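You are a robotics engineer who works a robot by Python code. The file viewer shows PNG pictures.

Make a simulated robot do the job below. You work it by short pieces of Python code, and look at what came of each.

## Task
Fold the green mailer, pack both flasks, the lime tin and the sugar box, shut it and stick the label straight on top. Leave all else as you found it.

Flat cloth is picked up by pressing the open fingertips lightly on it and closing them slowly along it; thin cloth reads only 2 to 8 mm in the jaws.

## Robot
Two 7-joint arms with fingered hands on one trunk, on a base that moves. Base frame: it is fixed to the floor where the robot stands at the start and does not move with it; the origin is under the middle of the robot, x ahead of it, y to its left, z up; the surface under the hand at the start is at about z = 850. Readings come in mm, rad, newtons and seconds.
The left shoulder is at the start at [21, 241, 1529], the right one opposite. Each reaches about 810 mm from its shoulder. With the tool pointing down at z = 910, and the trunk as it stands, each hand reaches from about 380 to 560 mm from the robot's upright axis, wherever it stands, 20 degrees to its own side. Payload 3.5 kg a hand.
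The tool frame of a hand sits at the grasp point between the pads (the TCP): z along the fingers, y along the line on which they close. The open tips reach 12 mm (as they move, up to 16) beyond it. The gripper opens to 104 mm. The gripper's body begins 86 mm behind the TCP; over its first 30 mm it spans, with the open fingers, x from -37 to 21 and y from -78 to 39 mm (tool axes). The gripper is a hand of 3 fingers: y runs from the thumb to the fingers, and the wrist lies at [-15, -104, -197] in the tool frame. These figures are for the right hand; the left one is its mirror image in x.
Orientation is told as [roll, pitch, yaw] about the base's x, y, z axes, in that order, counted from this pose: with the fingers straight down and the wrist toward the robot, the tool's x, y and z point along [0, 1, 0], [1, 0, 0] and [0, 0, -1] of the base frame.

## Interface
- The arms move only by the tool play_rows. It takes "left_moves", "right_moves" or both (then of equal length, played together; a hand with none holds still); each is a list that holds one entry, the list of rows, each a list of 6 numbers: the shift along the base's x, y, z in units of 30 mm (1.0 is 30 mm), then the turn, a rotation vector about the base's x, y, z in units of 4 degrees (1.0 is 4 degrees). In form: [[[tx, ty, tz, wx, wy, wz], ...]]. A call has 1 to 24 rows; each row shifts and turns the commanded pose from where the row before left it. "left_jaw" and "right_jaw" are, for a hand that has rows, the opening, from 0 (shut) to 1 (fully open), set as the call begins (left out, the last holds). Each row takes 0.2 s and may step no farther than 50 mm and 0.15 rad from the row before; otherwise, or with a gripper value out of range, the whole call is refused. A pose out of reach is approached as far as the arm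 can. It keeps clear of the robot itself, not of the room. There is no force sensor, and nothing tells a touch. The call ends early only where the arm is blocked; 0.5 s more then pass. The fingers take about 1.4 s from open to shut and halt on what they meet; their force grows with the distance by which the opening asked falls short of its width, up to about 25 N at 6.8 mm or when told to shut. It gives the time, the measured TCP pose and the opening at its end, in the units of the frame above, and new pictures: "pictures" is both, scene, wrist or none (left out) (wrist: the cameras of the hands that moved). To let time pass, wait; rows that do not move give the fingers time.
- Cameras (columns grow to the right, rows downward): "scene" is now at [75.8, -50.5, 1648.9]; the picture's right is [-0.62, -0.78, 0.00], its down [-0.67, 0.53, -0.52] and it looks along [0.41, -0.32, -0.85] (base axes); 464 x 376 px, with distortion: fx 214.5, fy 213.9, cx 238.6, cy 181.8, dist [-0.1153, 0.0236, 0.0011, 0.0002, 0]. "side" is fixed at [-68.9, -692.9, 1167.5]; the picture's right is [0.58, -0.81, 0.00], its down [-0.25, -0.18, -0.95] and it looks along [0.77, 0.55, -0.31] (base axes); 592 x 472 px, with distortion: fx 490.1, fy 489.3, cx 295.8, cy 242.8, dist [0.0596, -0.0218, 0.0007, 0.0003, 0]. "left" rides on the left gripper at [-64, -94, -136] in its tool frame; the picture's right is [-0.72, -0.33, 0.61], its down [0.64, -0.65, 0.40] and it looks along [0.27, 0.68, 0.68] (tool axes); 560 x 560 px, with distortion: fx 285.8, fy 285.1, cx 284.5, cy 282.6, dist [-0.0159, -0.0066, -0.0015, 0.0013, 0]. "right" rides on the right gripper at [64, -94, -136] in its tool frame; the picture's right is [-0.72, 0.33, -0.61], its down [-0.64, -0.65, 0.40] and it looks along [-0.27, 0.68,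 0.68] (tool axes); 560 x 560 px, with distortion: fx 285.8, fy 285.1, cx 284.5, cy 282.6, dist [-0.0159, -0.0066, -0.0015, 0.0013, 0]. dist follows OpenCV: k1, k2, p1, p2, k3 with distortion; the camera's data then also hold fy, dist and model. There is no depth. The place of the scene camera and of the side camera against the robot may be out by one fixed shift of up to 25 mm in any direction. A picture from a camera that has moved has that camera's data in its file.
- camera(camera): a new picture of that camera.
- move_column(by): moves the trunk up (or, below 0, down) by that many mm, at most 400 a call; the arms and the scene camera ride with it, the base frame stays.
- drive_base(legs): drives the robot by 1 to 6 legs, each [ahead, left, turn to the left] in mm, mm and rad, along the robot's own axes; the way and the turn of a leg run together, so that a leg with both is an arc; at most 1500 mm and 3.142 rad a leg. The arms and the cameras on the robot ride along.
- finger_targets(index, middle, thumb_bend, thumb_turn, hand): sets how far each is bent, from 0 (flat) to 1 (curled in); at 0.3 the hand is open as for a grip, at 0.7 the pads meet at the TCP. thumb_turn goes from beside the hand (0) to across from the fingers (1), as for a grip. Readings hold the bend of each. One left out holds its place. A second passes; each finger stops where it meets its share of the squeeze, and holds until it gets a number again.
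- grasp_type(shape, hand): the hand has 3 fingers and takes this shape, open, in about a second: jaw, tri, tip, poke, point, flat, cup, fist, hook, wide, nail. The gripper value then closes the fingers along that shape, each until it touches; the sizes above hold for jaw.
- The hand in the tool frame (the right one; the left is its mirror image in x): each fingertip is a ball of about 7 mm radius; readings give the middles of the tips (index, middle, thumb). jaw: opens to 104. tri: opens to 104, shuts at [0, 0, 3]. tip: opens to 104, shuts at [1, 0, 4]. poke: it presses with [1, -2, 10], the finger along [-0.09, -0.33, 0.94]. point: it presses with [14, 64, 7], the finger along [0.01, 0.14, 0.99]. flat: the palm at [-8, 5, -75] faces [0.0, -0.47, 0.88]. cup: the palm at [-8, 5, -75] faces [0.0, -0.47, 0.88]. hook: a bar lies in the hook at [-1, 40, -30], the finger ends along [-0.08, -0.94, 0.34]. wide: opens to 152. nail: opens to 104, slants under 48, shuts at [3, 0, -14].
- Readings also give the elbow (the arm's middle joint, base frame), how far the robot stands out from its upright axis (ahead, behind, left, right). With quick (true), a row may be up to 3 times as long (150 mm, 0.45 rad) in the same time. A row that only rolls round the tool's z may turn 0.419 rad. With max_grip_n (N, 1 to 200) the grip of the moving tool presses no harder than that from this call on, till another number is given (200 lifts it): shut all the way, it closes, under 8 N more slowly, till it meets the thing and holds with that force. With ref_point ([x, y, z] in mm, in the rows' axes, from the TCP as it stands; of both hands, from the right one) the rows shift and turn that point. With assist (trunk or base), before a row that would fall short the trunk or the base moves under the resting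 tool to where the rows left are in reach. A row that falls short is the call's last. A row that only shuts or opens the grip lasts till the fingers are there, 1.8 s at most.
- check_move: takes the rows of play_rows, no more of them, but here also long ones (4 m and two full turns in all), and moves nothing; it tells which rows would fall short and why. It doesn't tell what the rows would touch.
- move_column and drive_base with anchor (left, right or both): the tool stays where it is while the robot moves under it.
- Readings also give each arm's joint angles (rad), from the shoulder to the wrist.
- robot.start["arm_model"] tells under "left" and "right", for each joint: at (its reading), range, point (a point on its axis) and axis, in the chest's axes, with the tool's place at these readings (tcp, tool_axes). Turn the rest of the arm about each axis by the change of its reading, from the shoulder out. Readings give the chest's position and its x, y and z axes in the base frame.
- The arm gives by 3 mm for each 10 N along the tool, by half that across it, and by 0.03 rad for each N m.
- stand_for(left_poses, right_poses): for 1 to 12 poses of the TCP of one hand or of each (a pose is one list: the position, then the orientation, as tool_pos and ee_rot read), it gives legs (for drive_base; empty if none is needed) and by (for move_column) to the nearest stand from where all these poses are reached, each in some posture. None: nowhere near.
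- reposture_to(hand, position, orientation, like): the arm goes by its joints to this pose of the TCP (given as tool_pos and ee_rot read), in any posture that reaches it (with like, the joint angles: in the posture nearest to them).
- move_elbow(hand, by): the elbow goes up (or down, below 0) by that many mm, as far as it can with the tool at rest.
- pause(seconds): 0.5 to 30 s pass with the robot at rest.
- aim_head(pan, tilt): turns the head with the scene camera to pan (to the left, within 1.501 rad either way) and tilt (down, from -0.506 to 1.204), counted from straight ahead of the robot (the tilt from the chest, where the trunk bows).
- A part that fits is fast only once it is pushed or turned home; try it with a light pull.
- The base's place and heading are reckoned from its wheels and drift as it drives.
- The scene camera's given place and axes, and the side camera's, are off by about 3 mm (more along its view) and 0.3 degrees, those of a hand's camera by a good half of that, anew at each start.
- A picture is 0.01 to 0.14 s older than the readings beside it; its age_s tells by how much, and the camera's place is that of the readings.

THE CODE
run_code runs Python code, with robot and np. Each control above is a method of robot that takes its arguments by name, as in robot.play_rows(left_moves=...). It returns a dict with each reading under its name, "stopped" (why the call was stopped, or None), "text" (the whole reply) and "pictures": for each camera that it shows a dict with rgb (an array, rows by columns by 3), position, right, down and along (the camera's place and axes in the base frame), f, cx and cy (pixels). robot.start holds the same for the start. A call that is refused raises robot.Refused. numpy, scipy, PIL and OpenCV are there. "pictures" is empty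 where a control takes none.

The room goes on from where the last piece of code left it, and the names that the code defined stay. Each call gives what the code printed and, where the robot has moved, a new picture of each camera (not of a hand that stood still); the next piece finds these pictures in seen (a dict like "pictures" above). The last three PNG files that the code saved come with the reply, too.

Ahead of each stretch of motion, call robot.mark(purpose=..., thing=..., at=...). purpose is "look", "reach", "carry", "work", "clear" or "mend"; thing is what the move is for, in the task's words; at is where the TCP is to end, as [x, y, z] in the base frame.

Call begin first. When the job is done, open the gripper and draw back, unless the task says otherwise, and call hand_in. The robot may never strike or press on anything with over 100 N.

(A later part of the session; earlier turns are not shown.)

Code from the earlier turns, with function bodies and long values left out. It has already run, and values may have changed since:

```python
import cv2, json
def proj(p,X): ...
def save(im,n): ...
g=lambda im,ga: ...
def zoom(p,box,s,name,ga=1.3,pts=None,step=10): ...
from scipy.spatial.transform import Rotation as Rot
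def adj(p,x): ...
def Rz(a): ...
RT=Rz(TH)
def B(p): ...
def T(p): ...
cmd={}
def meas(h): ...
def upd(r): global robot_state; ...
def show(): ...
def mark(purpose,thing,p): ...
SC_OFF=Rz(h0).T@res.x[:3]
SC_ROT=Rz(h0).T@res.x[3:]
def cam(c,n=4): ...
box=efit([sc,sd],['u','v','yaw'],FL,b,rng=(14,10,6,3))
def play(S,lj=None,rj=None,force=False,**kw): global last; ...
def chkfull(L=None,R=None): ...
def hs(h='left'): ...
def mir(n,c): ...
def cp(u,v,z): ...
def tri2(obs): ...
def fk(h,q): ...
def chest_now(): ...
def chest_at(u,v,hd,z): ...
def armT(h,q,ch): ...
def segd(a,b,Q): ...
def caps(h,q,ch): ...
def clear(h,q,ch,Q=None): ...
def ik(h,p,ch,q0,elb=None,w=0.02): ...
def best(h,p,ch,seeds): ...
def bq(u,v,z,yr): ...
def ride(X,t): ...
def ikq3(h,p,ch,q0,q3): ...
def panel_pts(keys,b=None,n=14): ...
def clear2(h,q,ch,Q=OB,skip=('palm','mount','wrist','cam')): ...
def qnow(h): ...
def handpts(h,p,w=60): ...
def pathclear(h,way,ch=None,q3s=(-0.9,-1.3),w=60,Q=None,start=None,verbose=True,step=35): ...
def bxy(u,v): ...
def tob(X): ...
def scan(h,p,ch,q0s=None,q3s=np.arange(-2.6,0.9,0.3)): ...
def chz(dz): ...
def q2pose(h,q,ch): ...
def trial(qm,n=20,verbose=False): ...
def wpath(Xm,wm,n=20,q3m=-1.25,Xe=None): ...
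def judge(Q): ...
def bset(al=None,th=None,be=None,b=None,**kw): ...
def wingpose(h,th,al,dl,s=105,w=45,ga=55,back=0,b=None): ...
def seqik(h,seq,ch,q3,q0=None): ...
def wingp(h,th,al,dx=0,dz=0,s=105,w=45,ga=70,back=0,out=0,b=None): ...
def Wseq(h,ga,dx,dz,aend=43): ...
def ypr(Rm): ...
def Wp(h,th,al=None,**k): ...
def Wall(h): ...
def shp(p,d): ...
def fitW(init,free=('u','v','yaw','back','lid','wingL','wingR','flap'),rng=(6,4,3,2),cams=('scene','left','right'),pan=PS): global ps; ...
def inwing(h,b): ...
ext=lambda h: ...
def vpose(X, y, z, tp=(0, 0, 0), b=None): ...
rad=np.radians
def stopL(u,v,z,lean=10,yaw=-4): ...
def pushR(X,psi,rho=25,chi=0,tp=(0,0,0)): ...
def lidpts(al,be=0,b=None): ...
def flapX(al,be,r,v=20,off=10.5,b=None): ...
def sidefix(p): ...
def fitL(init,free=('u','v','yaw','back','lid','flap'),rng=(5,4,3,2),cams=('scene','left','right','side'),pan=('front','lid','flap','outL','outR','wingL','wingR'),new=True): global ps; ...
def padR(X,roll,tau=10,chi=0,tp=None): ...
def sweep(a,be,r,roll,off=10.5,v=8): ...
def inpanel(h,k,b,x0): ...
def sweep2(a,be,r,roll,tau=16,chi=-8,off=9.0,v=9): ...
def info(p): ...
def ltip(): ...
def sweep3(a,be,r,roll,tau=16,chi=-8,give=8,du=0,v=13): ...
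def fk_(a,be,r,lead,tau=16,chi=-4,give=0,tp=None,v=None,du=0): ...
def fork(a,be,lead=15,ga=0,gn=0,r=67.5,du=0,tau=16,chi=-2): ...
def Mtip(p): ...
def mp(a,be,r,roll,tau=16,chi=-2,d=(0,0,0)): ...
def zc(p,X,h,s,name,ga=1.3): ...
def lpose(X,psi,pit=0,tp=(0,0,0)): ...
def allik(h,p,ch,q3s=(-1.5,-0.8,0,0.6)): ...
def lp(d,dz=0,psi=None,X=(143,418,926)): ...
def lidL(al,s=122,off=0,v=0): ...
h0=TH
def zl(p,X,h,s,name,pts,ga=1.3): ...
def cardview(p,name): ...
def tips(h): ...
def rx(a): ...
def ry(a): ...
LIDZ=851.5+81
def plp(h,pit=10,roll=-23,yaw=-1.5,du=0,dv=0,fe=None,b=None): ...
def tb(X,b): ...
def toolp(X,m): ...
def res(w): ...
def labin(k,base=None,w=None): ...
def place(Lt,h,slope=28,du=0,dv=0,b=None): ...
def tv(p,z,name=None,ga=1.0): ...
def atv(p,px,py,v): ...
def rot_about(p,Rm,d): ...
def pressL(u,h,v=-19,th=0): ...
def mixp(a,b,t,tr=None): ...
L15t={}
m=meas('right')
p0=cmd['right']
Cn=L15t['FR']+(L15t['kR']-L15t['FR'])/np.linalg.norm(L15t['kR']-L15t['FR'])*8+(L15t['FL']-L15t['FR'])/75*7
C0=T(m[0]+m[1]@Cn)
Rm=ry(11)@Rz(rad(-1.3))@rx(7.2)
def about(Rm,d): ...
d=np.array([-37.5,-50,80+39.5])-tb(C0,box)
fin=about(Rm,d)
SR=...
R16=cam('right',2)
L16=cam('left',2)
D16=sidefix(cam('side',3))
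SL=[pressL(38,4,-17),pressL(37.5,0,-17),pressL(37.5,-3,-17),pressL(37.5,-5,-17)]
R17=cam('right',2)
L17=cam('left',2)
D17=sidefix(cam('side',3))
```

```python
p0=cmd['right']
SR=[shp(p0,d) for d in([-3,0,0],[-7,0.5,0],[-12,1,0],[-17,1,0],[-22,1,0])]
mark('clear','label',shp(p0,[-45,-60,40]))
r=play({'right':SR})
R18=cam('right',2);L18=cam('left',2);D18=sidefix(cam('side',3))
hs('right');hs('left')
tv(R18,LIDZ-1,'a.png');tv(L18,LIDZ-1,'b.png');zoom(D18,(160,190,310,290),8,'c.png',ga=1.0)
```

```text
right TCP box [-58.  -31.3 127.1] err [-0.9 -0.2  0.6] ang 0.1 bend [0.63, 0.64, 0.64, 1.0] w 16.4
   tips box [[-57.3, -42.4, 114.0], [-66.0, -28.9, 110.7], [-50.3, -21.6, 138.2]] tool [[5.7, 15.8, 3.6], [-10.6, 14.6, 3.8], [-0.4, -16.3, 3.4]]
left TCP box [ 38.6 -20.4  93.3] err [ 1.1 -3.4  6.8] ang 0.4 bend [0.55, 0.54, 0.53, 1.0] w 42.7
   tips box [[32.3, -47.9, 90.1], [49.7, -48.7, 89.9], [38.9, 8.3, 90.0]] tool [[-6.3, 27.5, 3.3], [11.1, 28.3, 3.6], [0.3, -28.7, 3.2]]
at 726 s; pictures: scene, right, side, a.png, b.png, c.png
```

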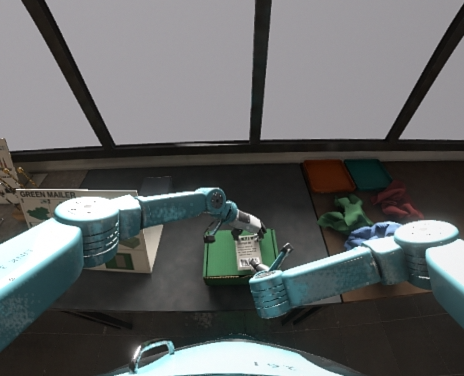

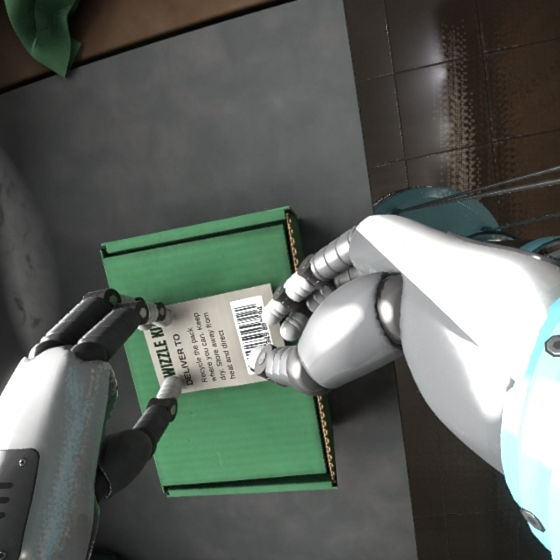

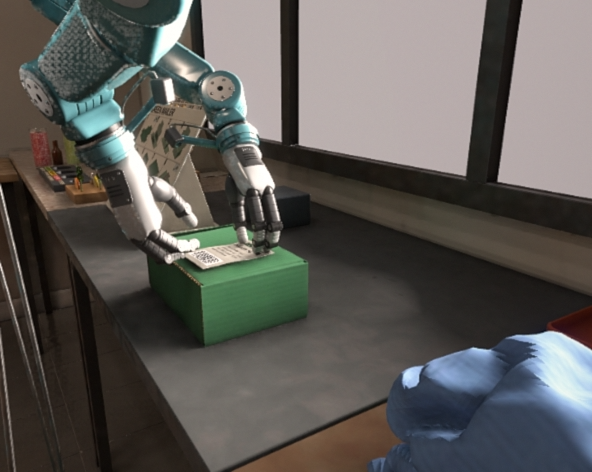

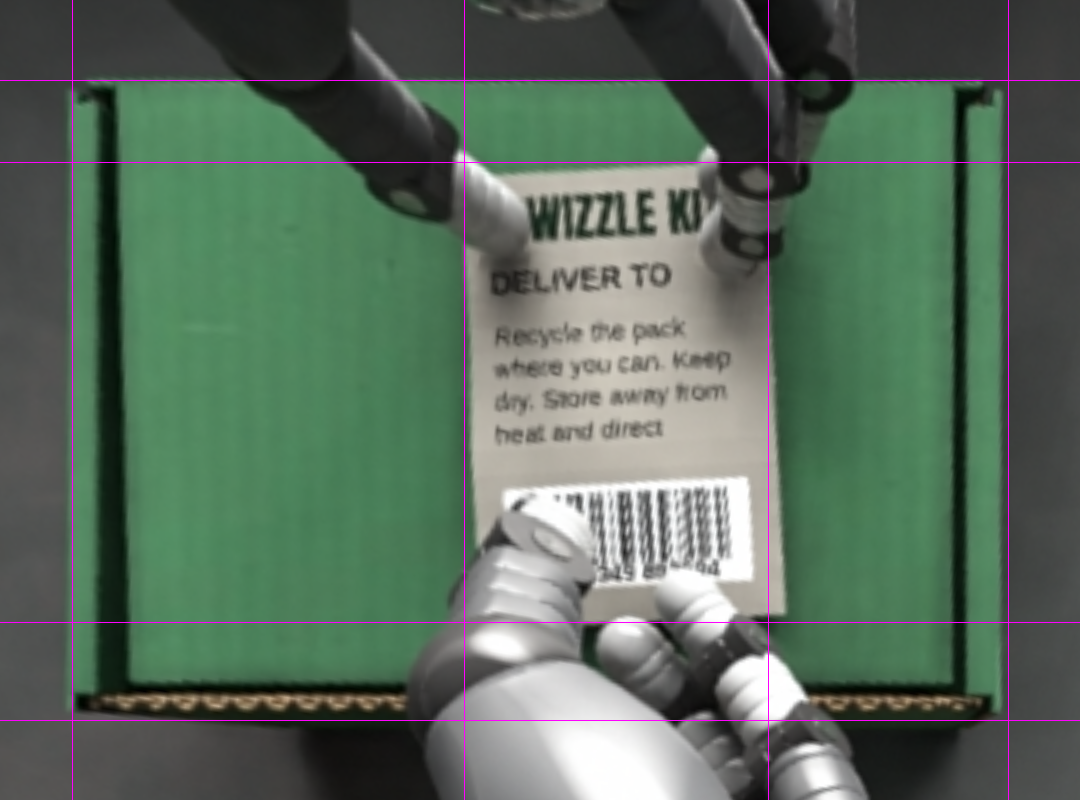

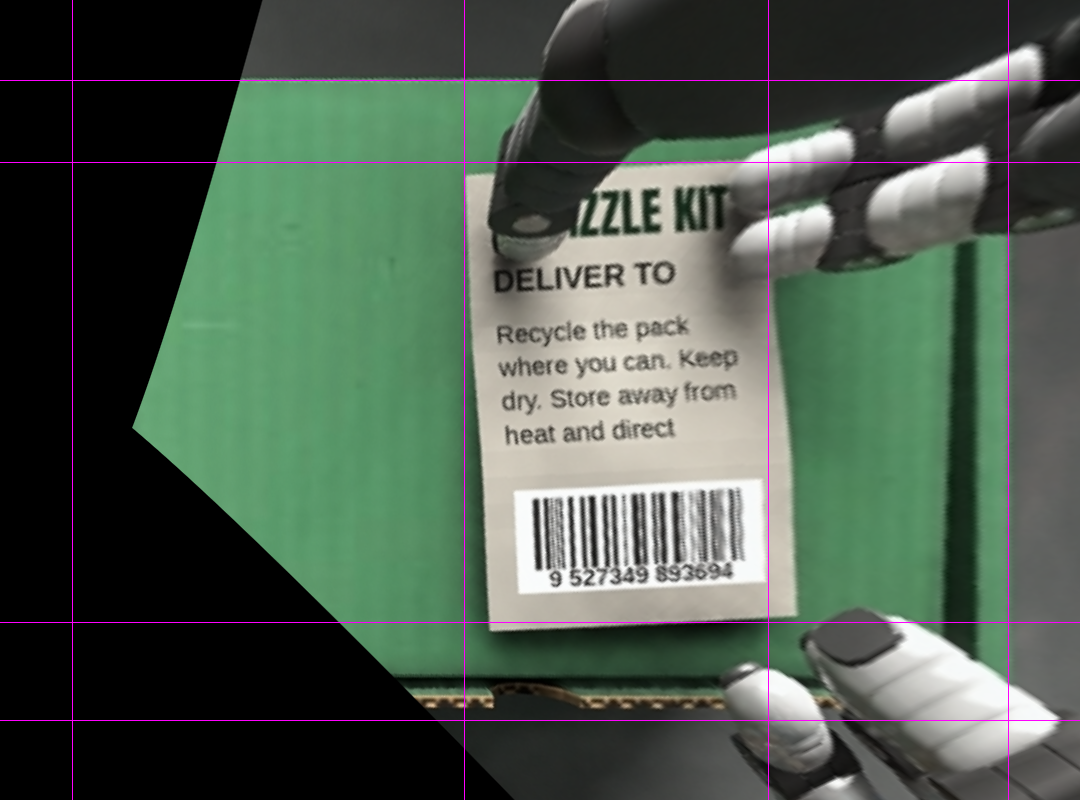

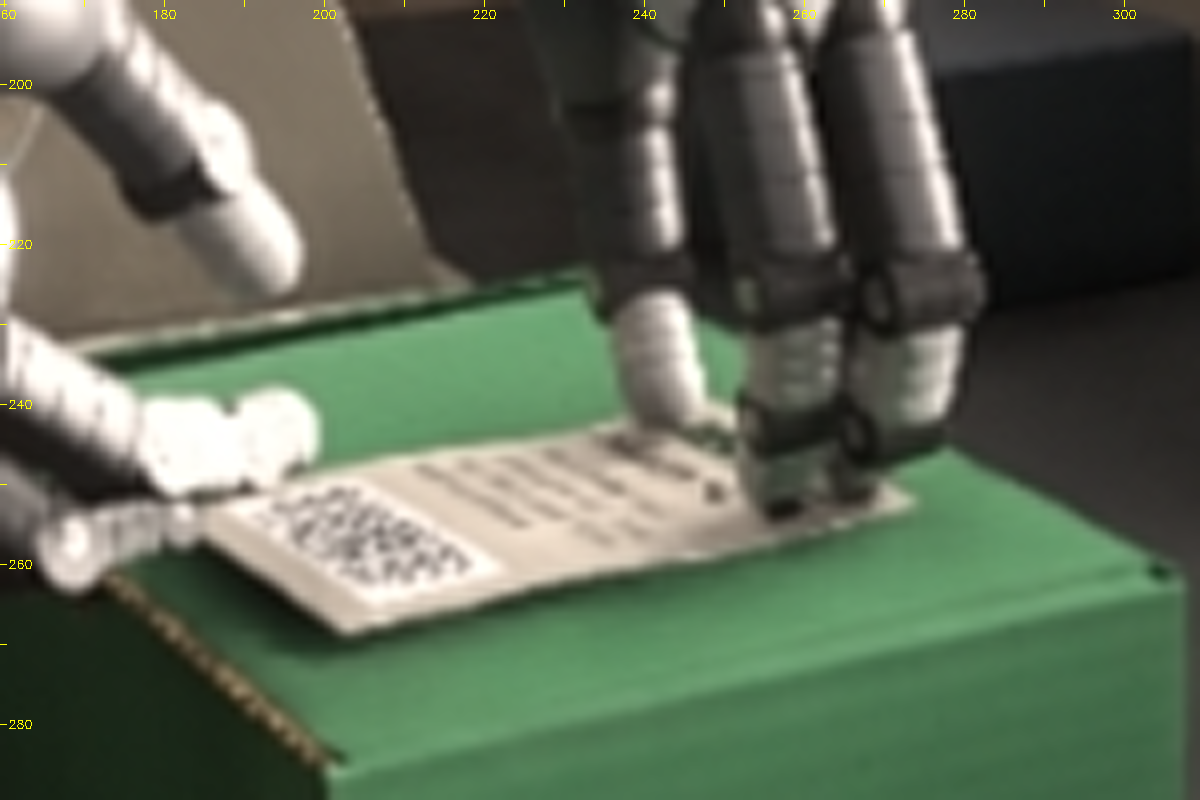

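```python
p0=cmd['right']
SR=[shp(p0,d) for d in([-4,-3,8],[-10,-14,22],[-16,-34,40],[-20,-60,56],[-22,-85,68])]
SL=[pressL(37.5,-4,-17,th) for th in(-0.8,-1.6,-2.4,-3.0,-3.4)]
print(np.degrees(Rot.from_matrix(RT.T@SL[-1][1]@cmd['left'][1].T@RT).as_rotvec()),chkfull(L=SL,R=SR))
mark('mend','label',SL[-1])
r=play({'left':SL,'right':SR})
R19=cam('right',3);L19=cam('left',3);D19=sidefix(cam('side',3))
hs('right');hs('left');show()
tv(R19,LIDZ-1,'a.png');tv(L19,LIDZ-1,'b.png');zoom(D19,(160,190,310,290),8,'c.png',ga=1.0)
```

```text
[ 0.   0.  -3.4] every row is in reach
right TCP box [ -80.  -117.2  195.4] err [-0.7 -1.1  0.9] ang 0.4 bend [0.63, 0.64, 0.64, 1.0] w 16.4
   tips box [[-79.3, -128.2, 182.3], [-87.9, -114.8, 178.9], [-72.2, -107.5, 206.5]] tool [[5.7, 15.8, 3.6], [-10.6, 14.6, 3.8], [-0.4, -16.3, 3.4]]
left TCP box [ 38.3 -20.8  93.6] err [ 0.8 -3.8  6.1] ang 0.8 bend [0.55, 0.54, 0.54, 1.0] w 41.5
   tips box [[30.7, -48.0, 90.4], [48.0, -49.7, 90.3], [40.1, 7.8, 90.2]] tool [[-6.3, 27.5, 3.3], [11.1, 28.3, 3.6], [0.3, -28.7, 3.2]]
left T [-38.9  70.8 945.1] ypr [-92.8  -0.3   0.6] err [ 0.8 -3.8  6.1] 0.8 w 41.5 jaw [0.55, 0.54, 0.54, 1.0] 
    tips [[-46.6, 43.6, 941.9], [-29.2, 41.9, 941.8], [-37.2, 99.4, 941.7]] elbow [-188.  349. 1285.] q [1.037, 0.063, -1.744, 0.812, 1.97, -0.656, -1.187]
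right T [-157.1  -25.8 1046.9] ypr [-123.6   53.1   25.3] err [-0.7 -1.1  0.9] 0.4 w 16.4 jaw [0.63, 0.64, 0.64, 1.0] 
    tips [[-156.4, -36.9, 1033.8], [-165.0, -23.4, 1030.4], [-149.3, -16.1, 1058.0]] elbow [-266. -303. 1314.] q [1.045, 0.735, -1.936, 2.302, 0.356, -1.433, -2.039]
t 727.6 chest [-472.4  126.2 1447.1] out [507.0, 240.0, 303.0, 492.0]
at 728 s; pictures: scene, right, left, side, a.png, b.png, c.png
```

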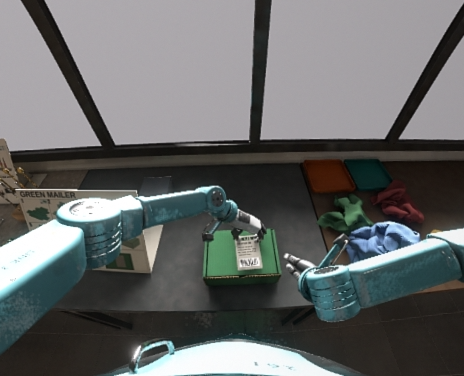

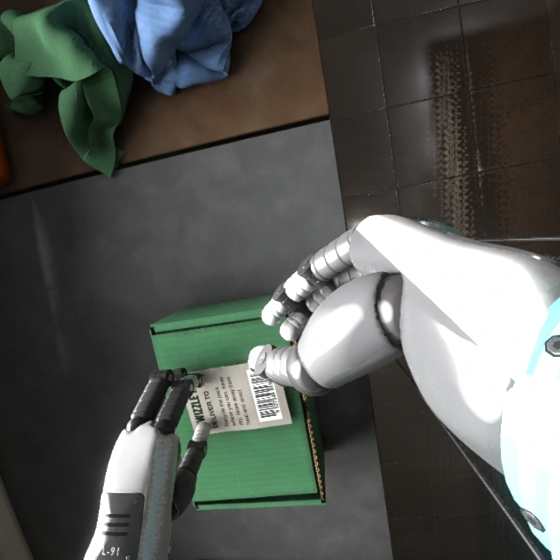

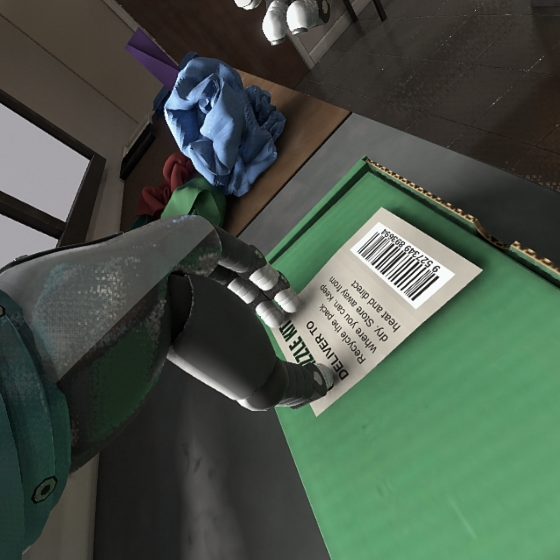

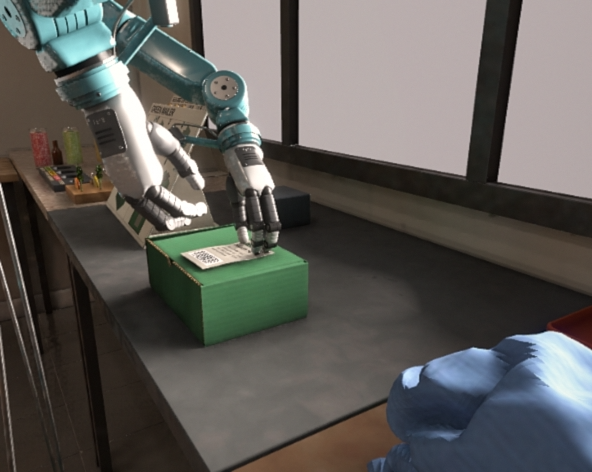

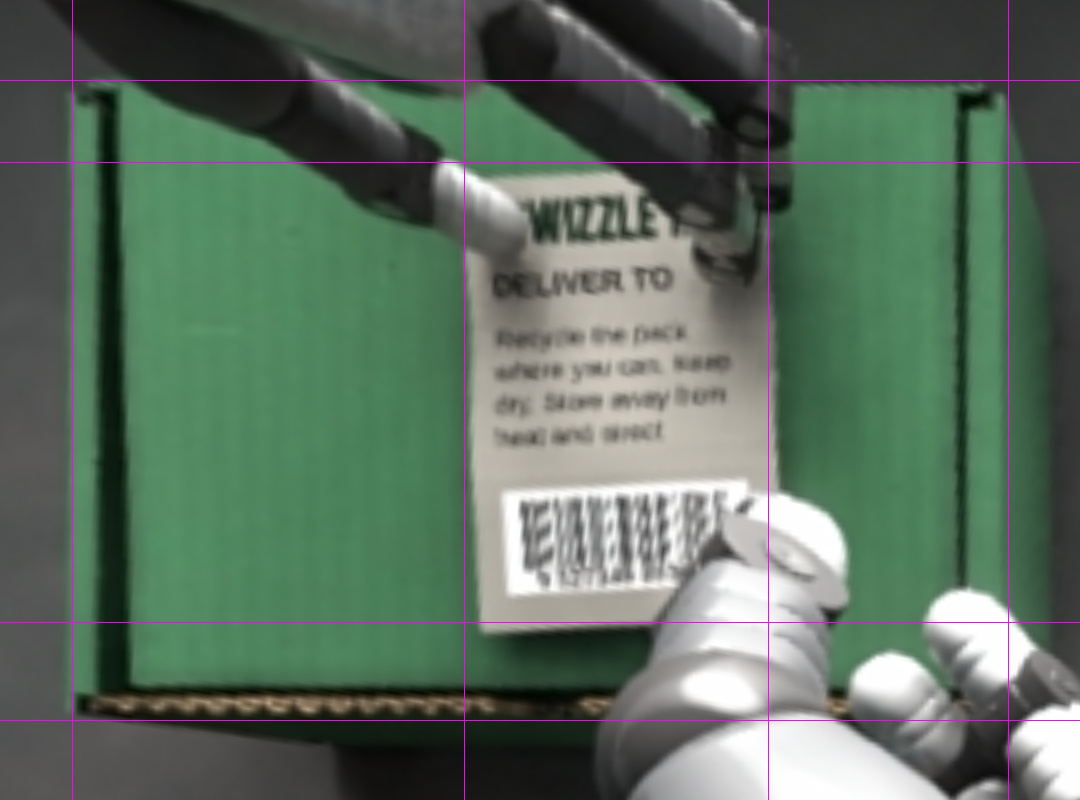

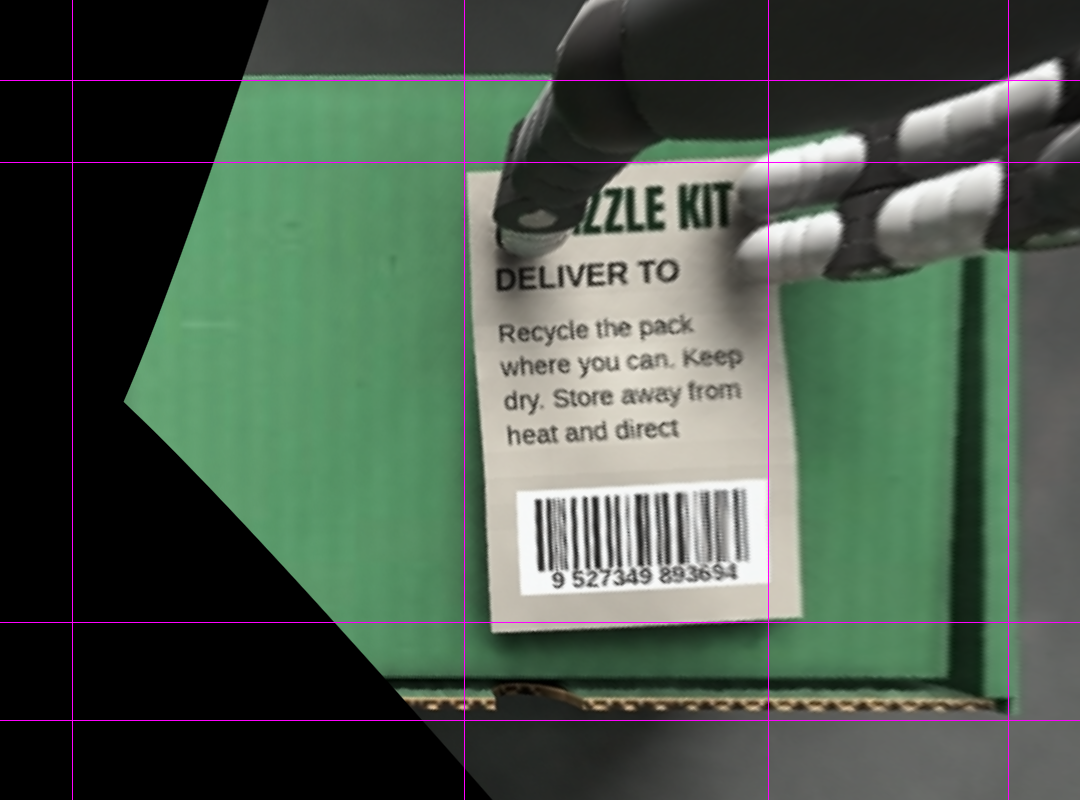

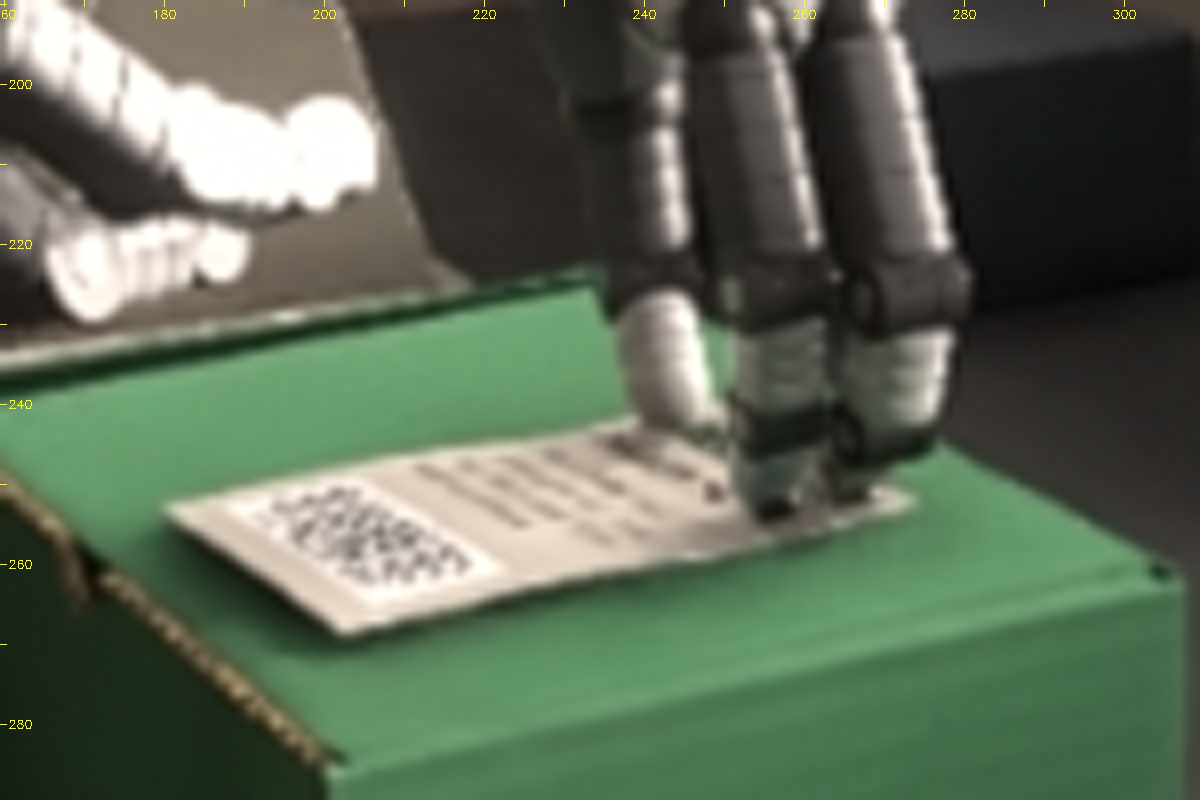

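```python
SL=[pressL(37.5,4,-17,-2),pressL(32,14,-17,0),pressL(14,16,-18,0),pressL(2,11,-19,0),pressL(0,4,-19,0),pressL(0,-1,-19,0),pressL(0,-5,-19,0),pressL(0,-5,-19,0)]
p0=cmd['right'];pe=shp(p0,[5,-75,25])
SR=[mixp(p0,pe,t) for t in(0.15,0.35,0.55,0.75,0.9,1,1,1)]
print(chkfull(L=SL,R=SR))
mark('work','label',SL[-1])
r=play({'left':SL,'right':SR},rj=0.8)
R20=cam('right',3);L20=cam('left',3);D20=sidefix(cam('side',3))
hs('left')
tv(L20,LIDZ-1,'b.png');zoom(D20,(140,200,320,350),6,'c.png',ga=1.1)
```

```text
every row is in reach
left TCP box [  0.3 -21.3  92. ] err [ 0.3 -2.3  5.5] ang 0.4 bend [0.55, 0.55, 0.52, 1.0] w 43.7
   tips box [[-6.2, -48.8, 88.7], [11.4, -49.4, 89.2], [0.9, 9.0, 88.7]] tool [[-6.3, 27.5, 3.3], [11.3, 28.0, 2.8], [0.4, -30.3, 3.3]]
at 730 s; pictures: scene, right, left, side, b.png, c.png
```

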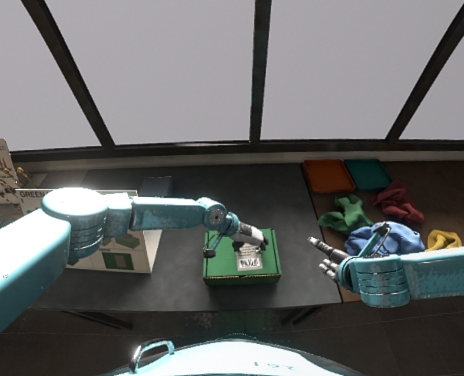

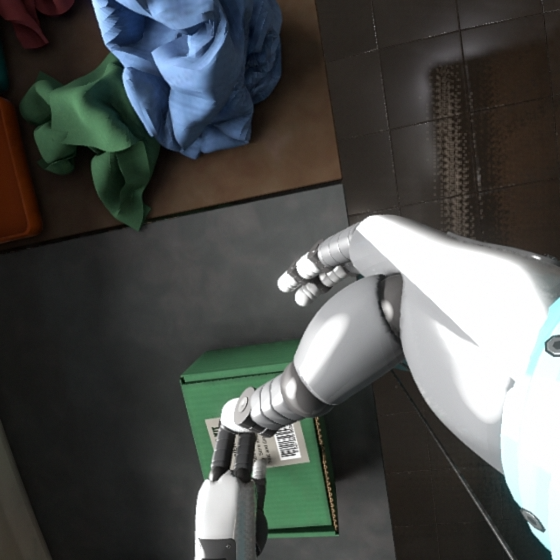

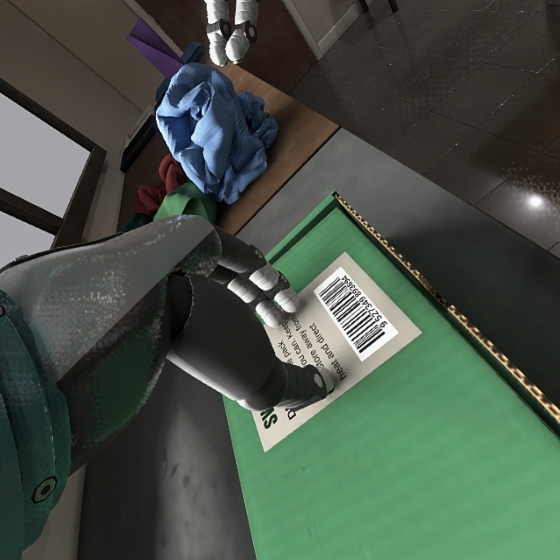

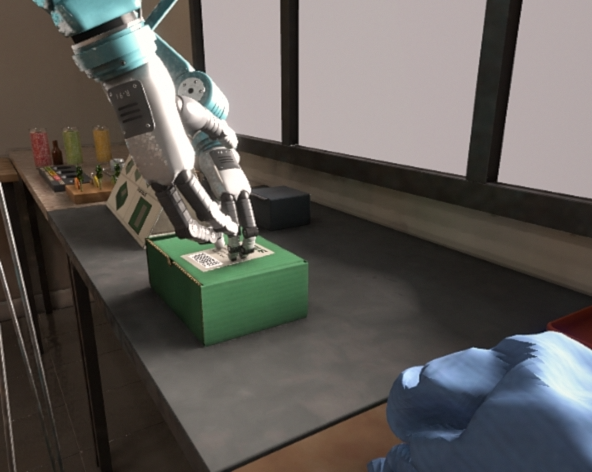

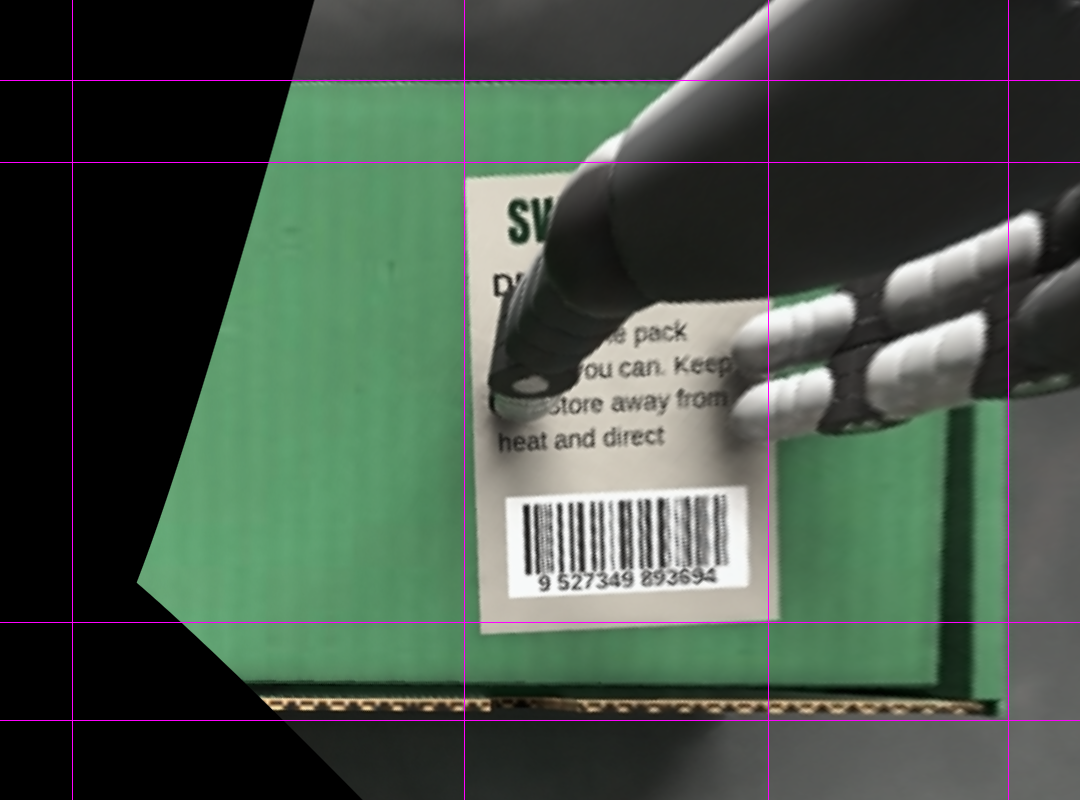

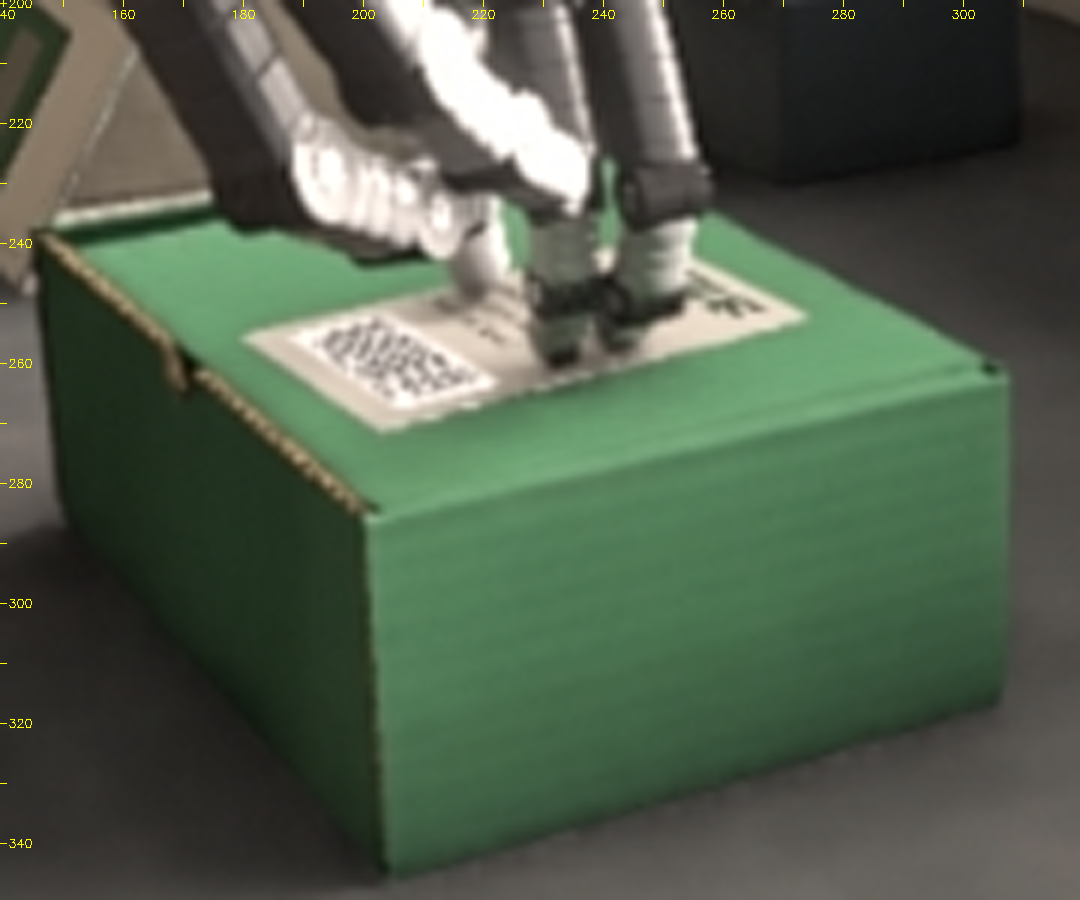

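```python
SL=[pressL(0,3,-19),pressL(-6,11,-19),pressL(-24,12,-20),pressL(-37,8,-21),pressL(-40,2,-21),pressL(-40,-3,-21),pressL(-40,-7,-21),pressL(-40,-7,-21)]
mark('work','label',SL[-1])
r=play({'left':SL})
L21=cam('left',3);hs('left')
tv(L21,LIDZ-1,'b.png')
```

```text
left TCP box [-41.3 -23.9  90.3] err [-1.3 -2.9  5.8] ang 0.3 bend [0.54, 0.55, 0.53, 1.0] w 43.5
   tips box [[-46.7, -52.2, 85.7], [-30.2, -50.9, 86.8], [-41.8, 6.6, 87.5]] tool [[-5.4, 28.3, 4.6], [11.1, 27.0, 3.5], [-0.6, -30.5, 2.8]]
at 732 s; pictures: scene, left, side, b.png
```

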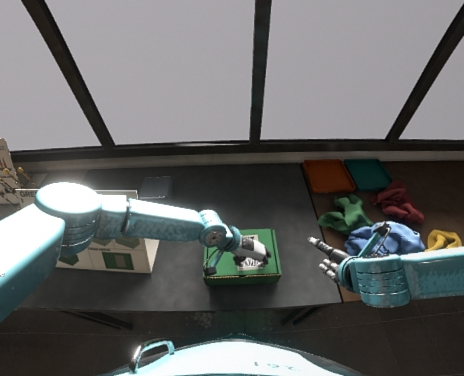

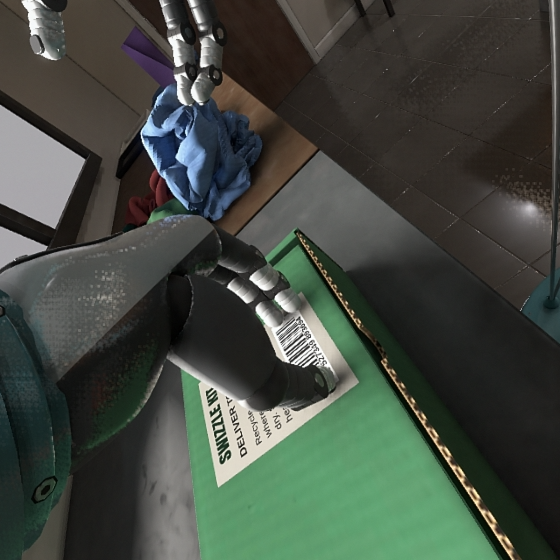

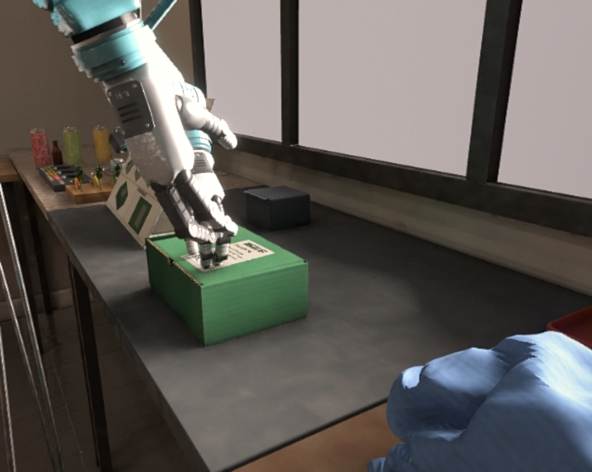

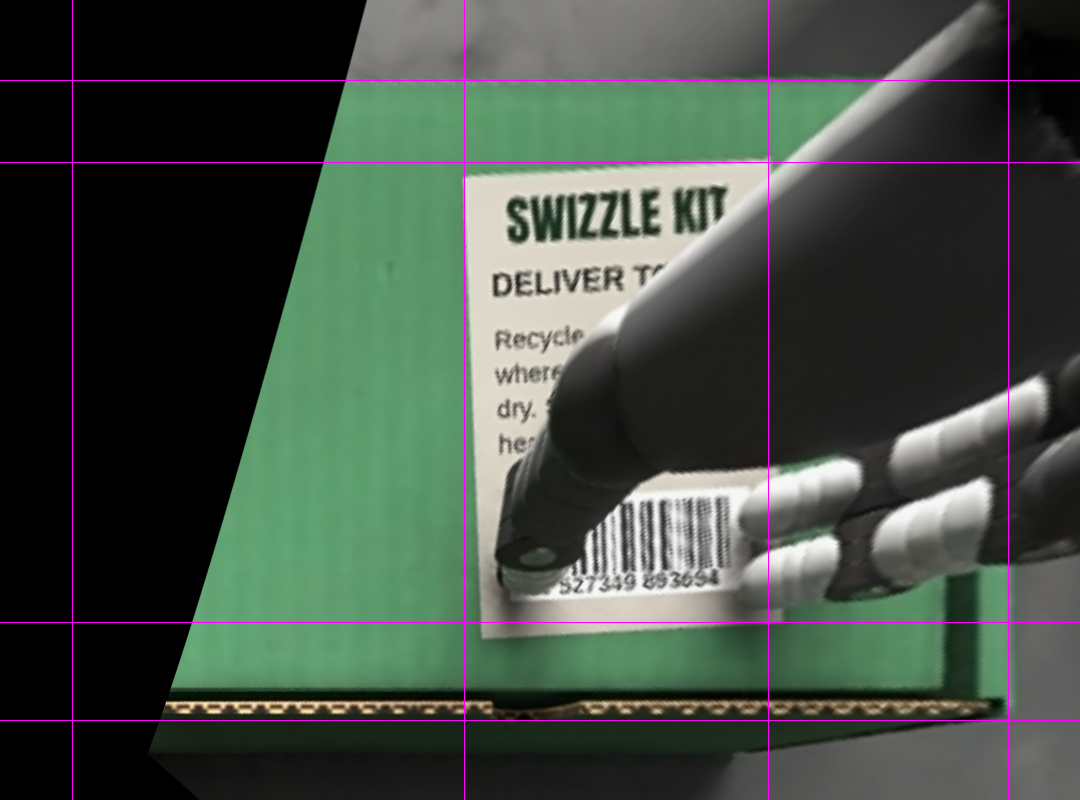

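```python
pe=vpose([-25,125,1070],[0,-1,0],[0,0,-1])
SL=[pressL(-40,10,-21),pressL(-40,32,-18),pressL(-38,60,-3),pressL(-35,85,25),pressL(-31,105,58),pressL(-28,118,90),pressL(-26,125,113),pe]
print(chkfull(L=SL))
mark('clear','label',pe)
r=play({'left':SL},lj=0.8)
upd(robot.pause(seconds=2));show()
ps={c:cam(c,5) for c in('scene','left','right','side')};ps['side']=sidefix(ps['side'])
tv(ps['right'],LIDZ-1,'a.png',1.1);tv(ps['left'],LIDZ-1,'b.png',1.1);zoom(ps['side'],(135,200,320,355),6,'c.png',ga=1.2)
```

```text
every row is in reach
left T [-104.6  211.4 1073. ] ypr [-90.1  -0.2   0.1] err [-2.1 -5.1  3. ] 0.3 w 83.0 jaw [0.39, 0.38, 0.38, 0.99] 
    tips [[-110.4, 163.3, 1068.4], [-93.3, 161.0, 1069.4], [-103.8, 261.4, 1069.8]] elbow [-197.  536. 1404.] q [1.452, 0.724, -2.007, 1.831, 1.744, -0.518, -0.658]
right T [-150.4  -99.2 1072.1] ypr [-123.5   53.1   25.2] err [1.  0.5 1.1] 0.3 w 83.1 jaw [0.38, 0.38, 0.38, 0.98] 
    tips [[-159.9, -125.8, 1032.8], [-169.4, -112.2, 1029.0], [-130.8, -73.8, 1111.4]] elbow [-315. -363. 1359.] q [1.143, 1.033, -1.957, 2.402, 0.387, -1.274, -2.183]
t 735.9 chest [-471.1  128.4 1446. ] out [435.0, 240.0, 494.0, 553.0]
at 736 s; pictures: scene, left, side, a.png, b.png, c.png
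```

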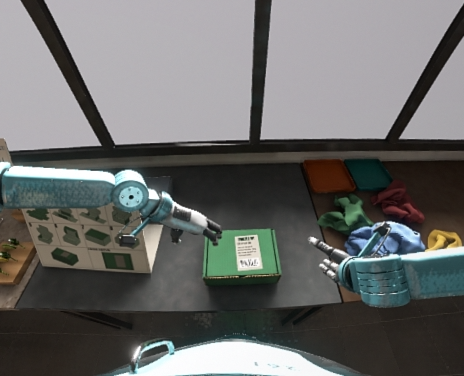

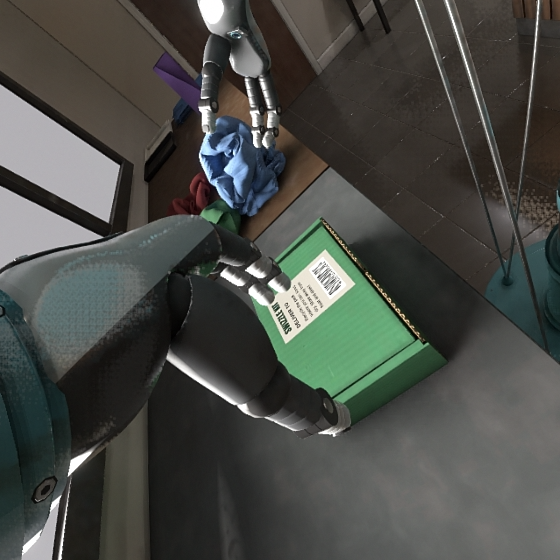

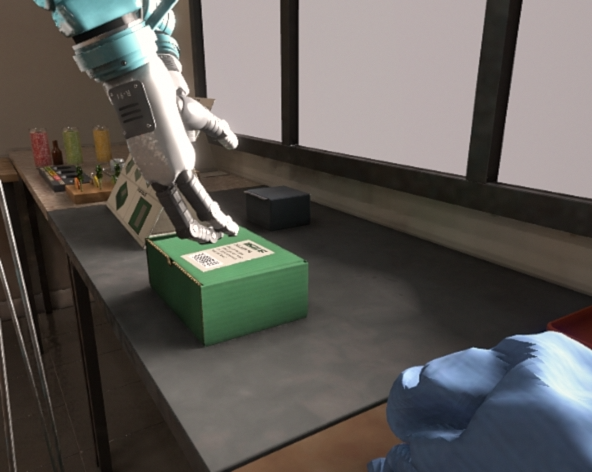

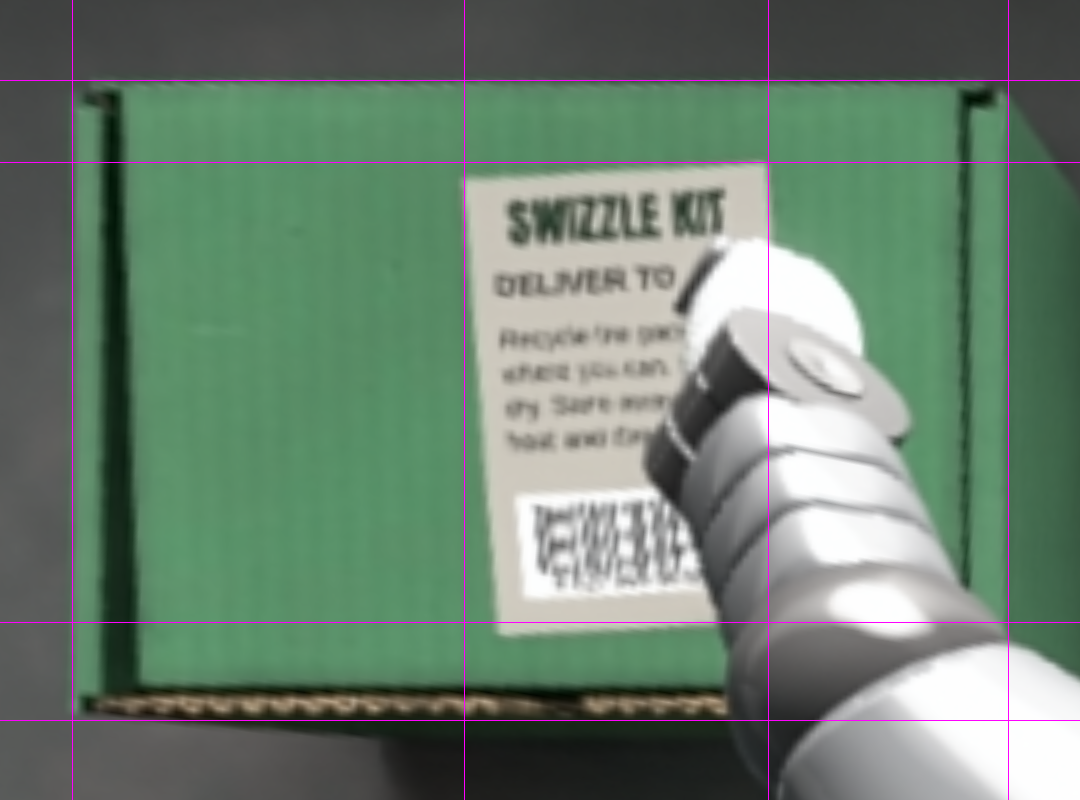

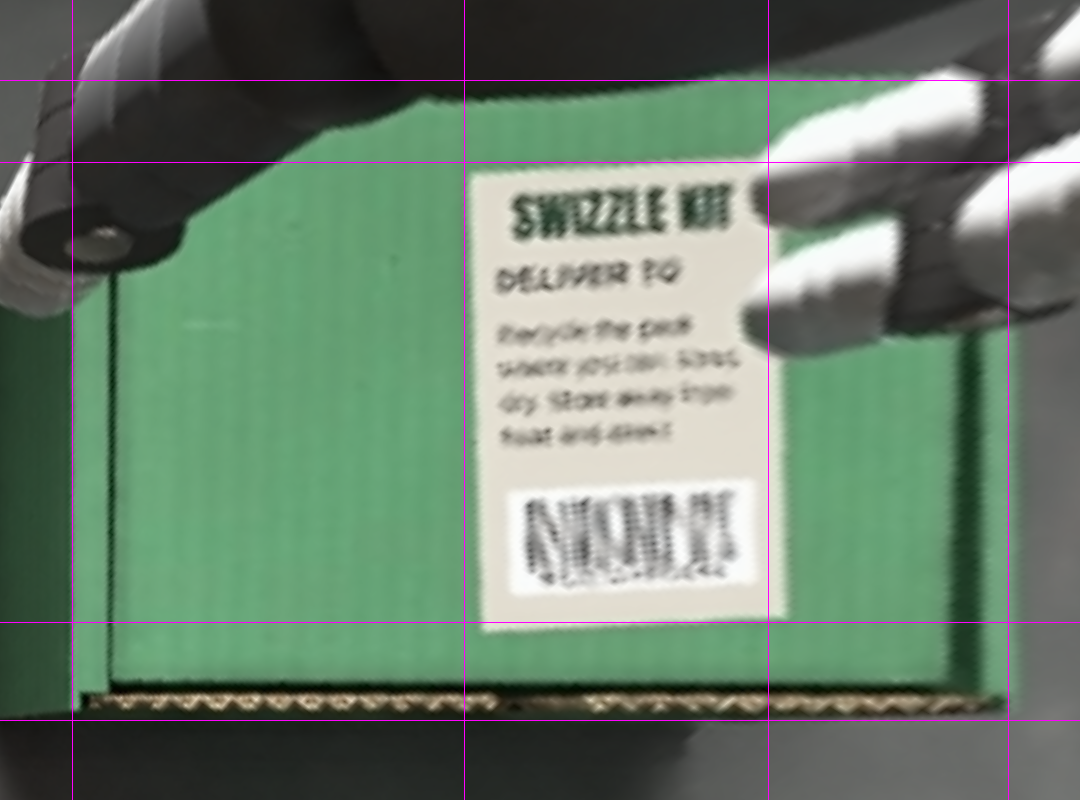

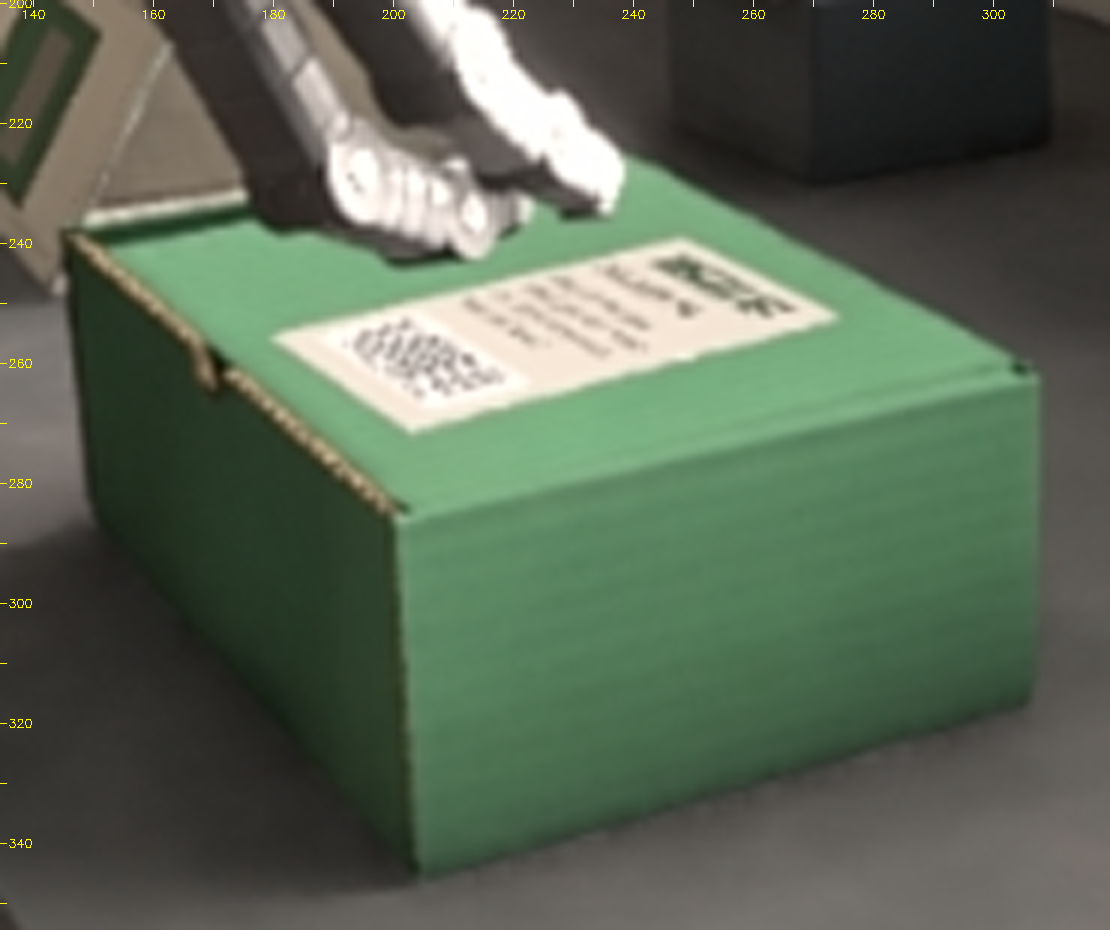

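```python
P0=robot.start['pictures'];print(list(P0))
sd=robot.camera(camera='side')['pictures']['side']
save(np.hstack([np.array(P0['side']['rgb']),np.array(sd['rgb'])]).astype(np.uint8),'a.png')
def top2(p,z=870,s=1.0):
    Vv,Uu=np.meshgrid(np.arange(560,-760,-1/s),np.arange(430,-260,-1/s))
    uv=proj(p,B(np.stack([Uu,Vv,0*Uu+z],-1).reshape(-1,3))).reshape(*Uu.shape,2).astype(np.float32)
    im=g(np.clip(cv2.remap(np.array(p['rgb']).astype(np.float32),uv[...,0],uv[...,1],cv2.INTER_LINEAR),0,255),1.4).copy()
    for u in range(-200,401,100): cv2.line(im,(0,int((430-u)*s)),(im.shape[1],int((430-u)*s)),(255,255,0),1)
    for v in range(-700,501,100): cv2.line(im,(int((560-v)*s),0),(int((560-v)*s),im.shape[0]),(255,255,0),1)
    return im
s0=adj(P0['scene'],np.r_[Rz(h0)@SC_OFF,SC_ROT])
save(top2(s0),'b.png');save(top2(ps['scene']),'c.png')
```

```text
['scene', 'right', 'left', 'side']
at 736 s; pictures: a.png, b.png, c.png
```

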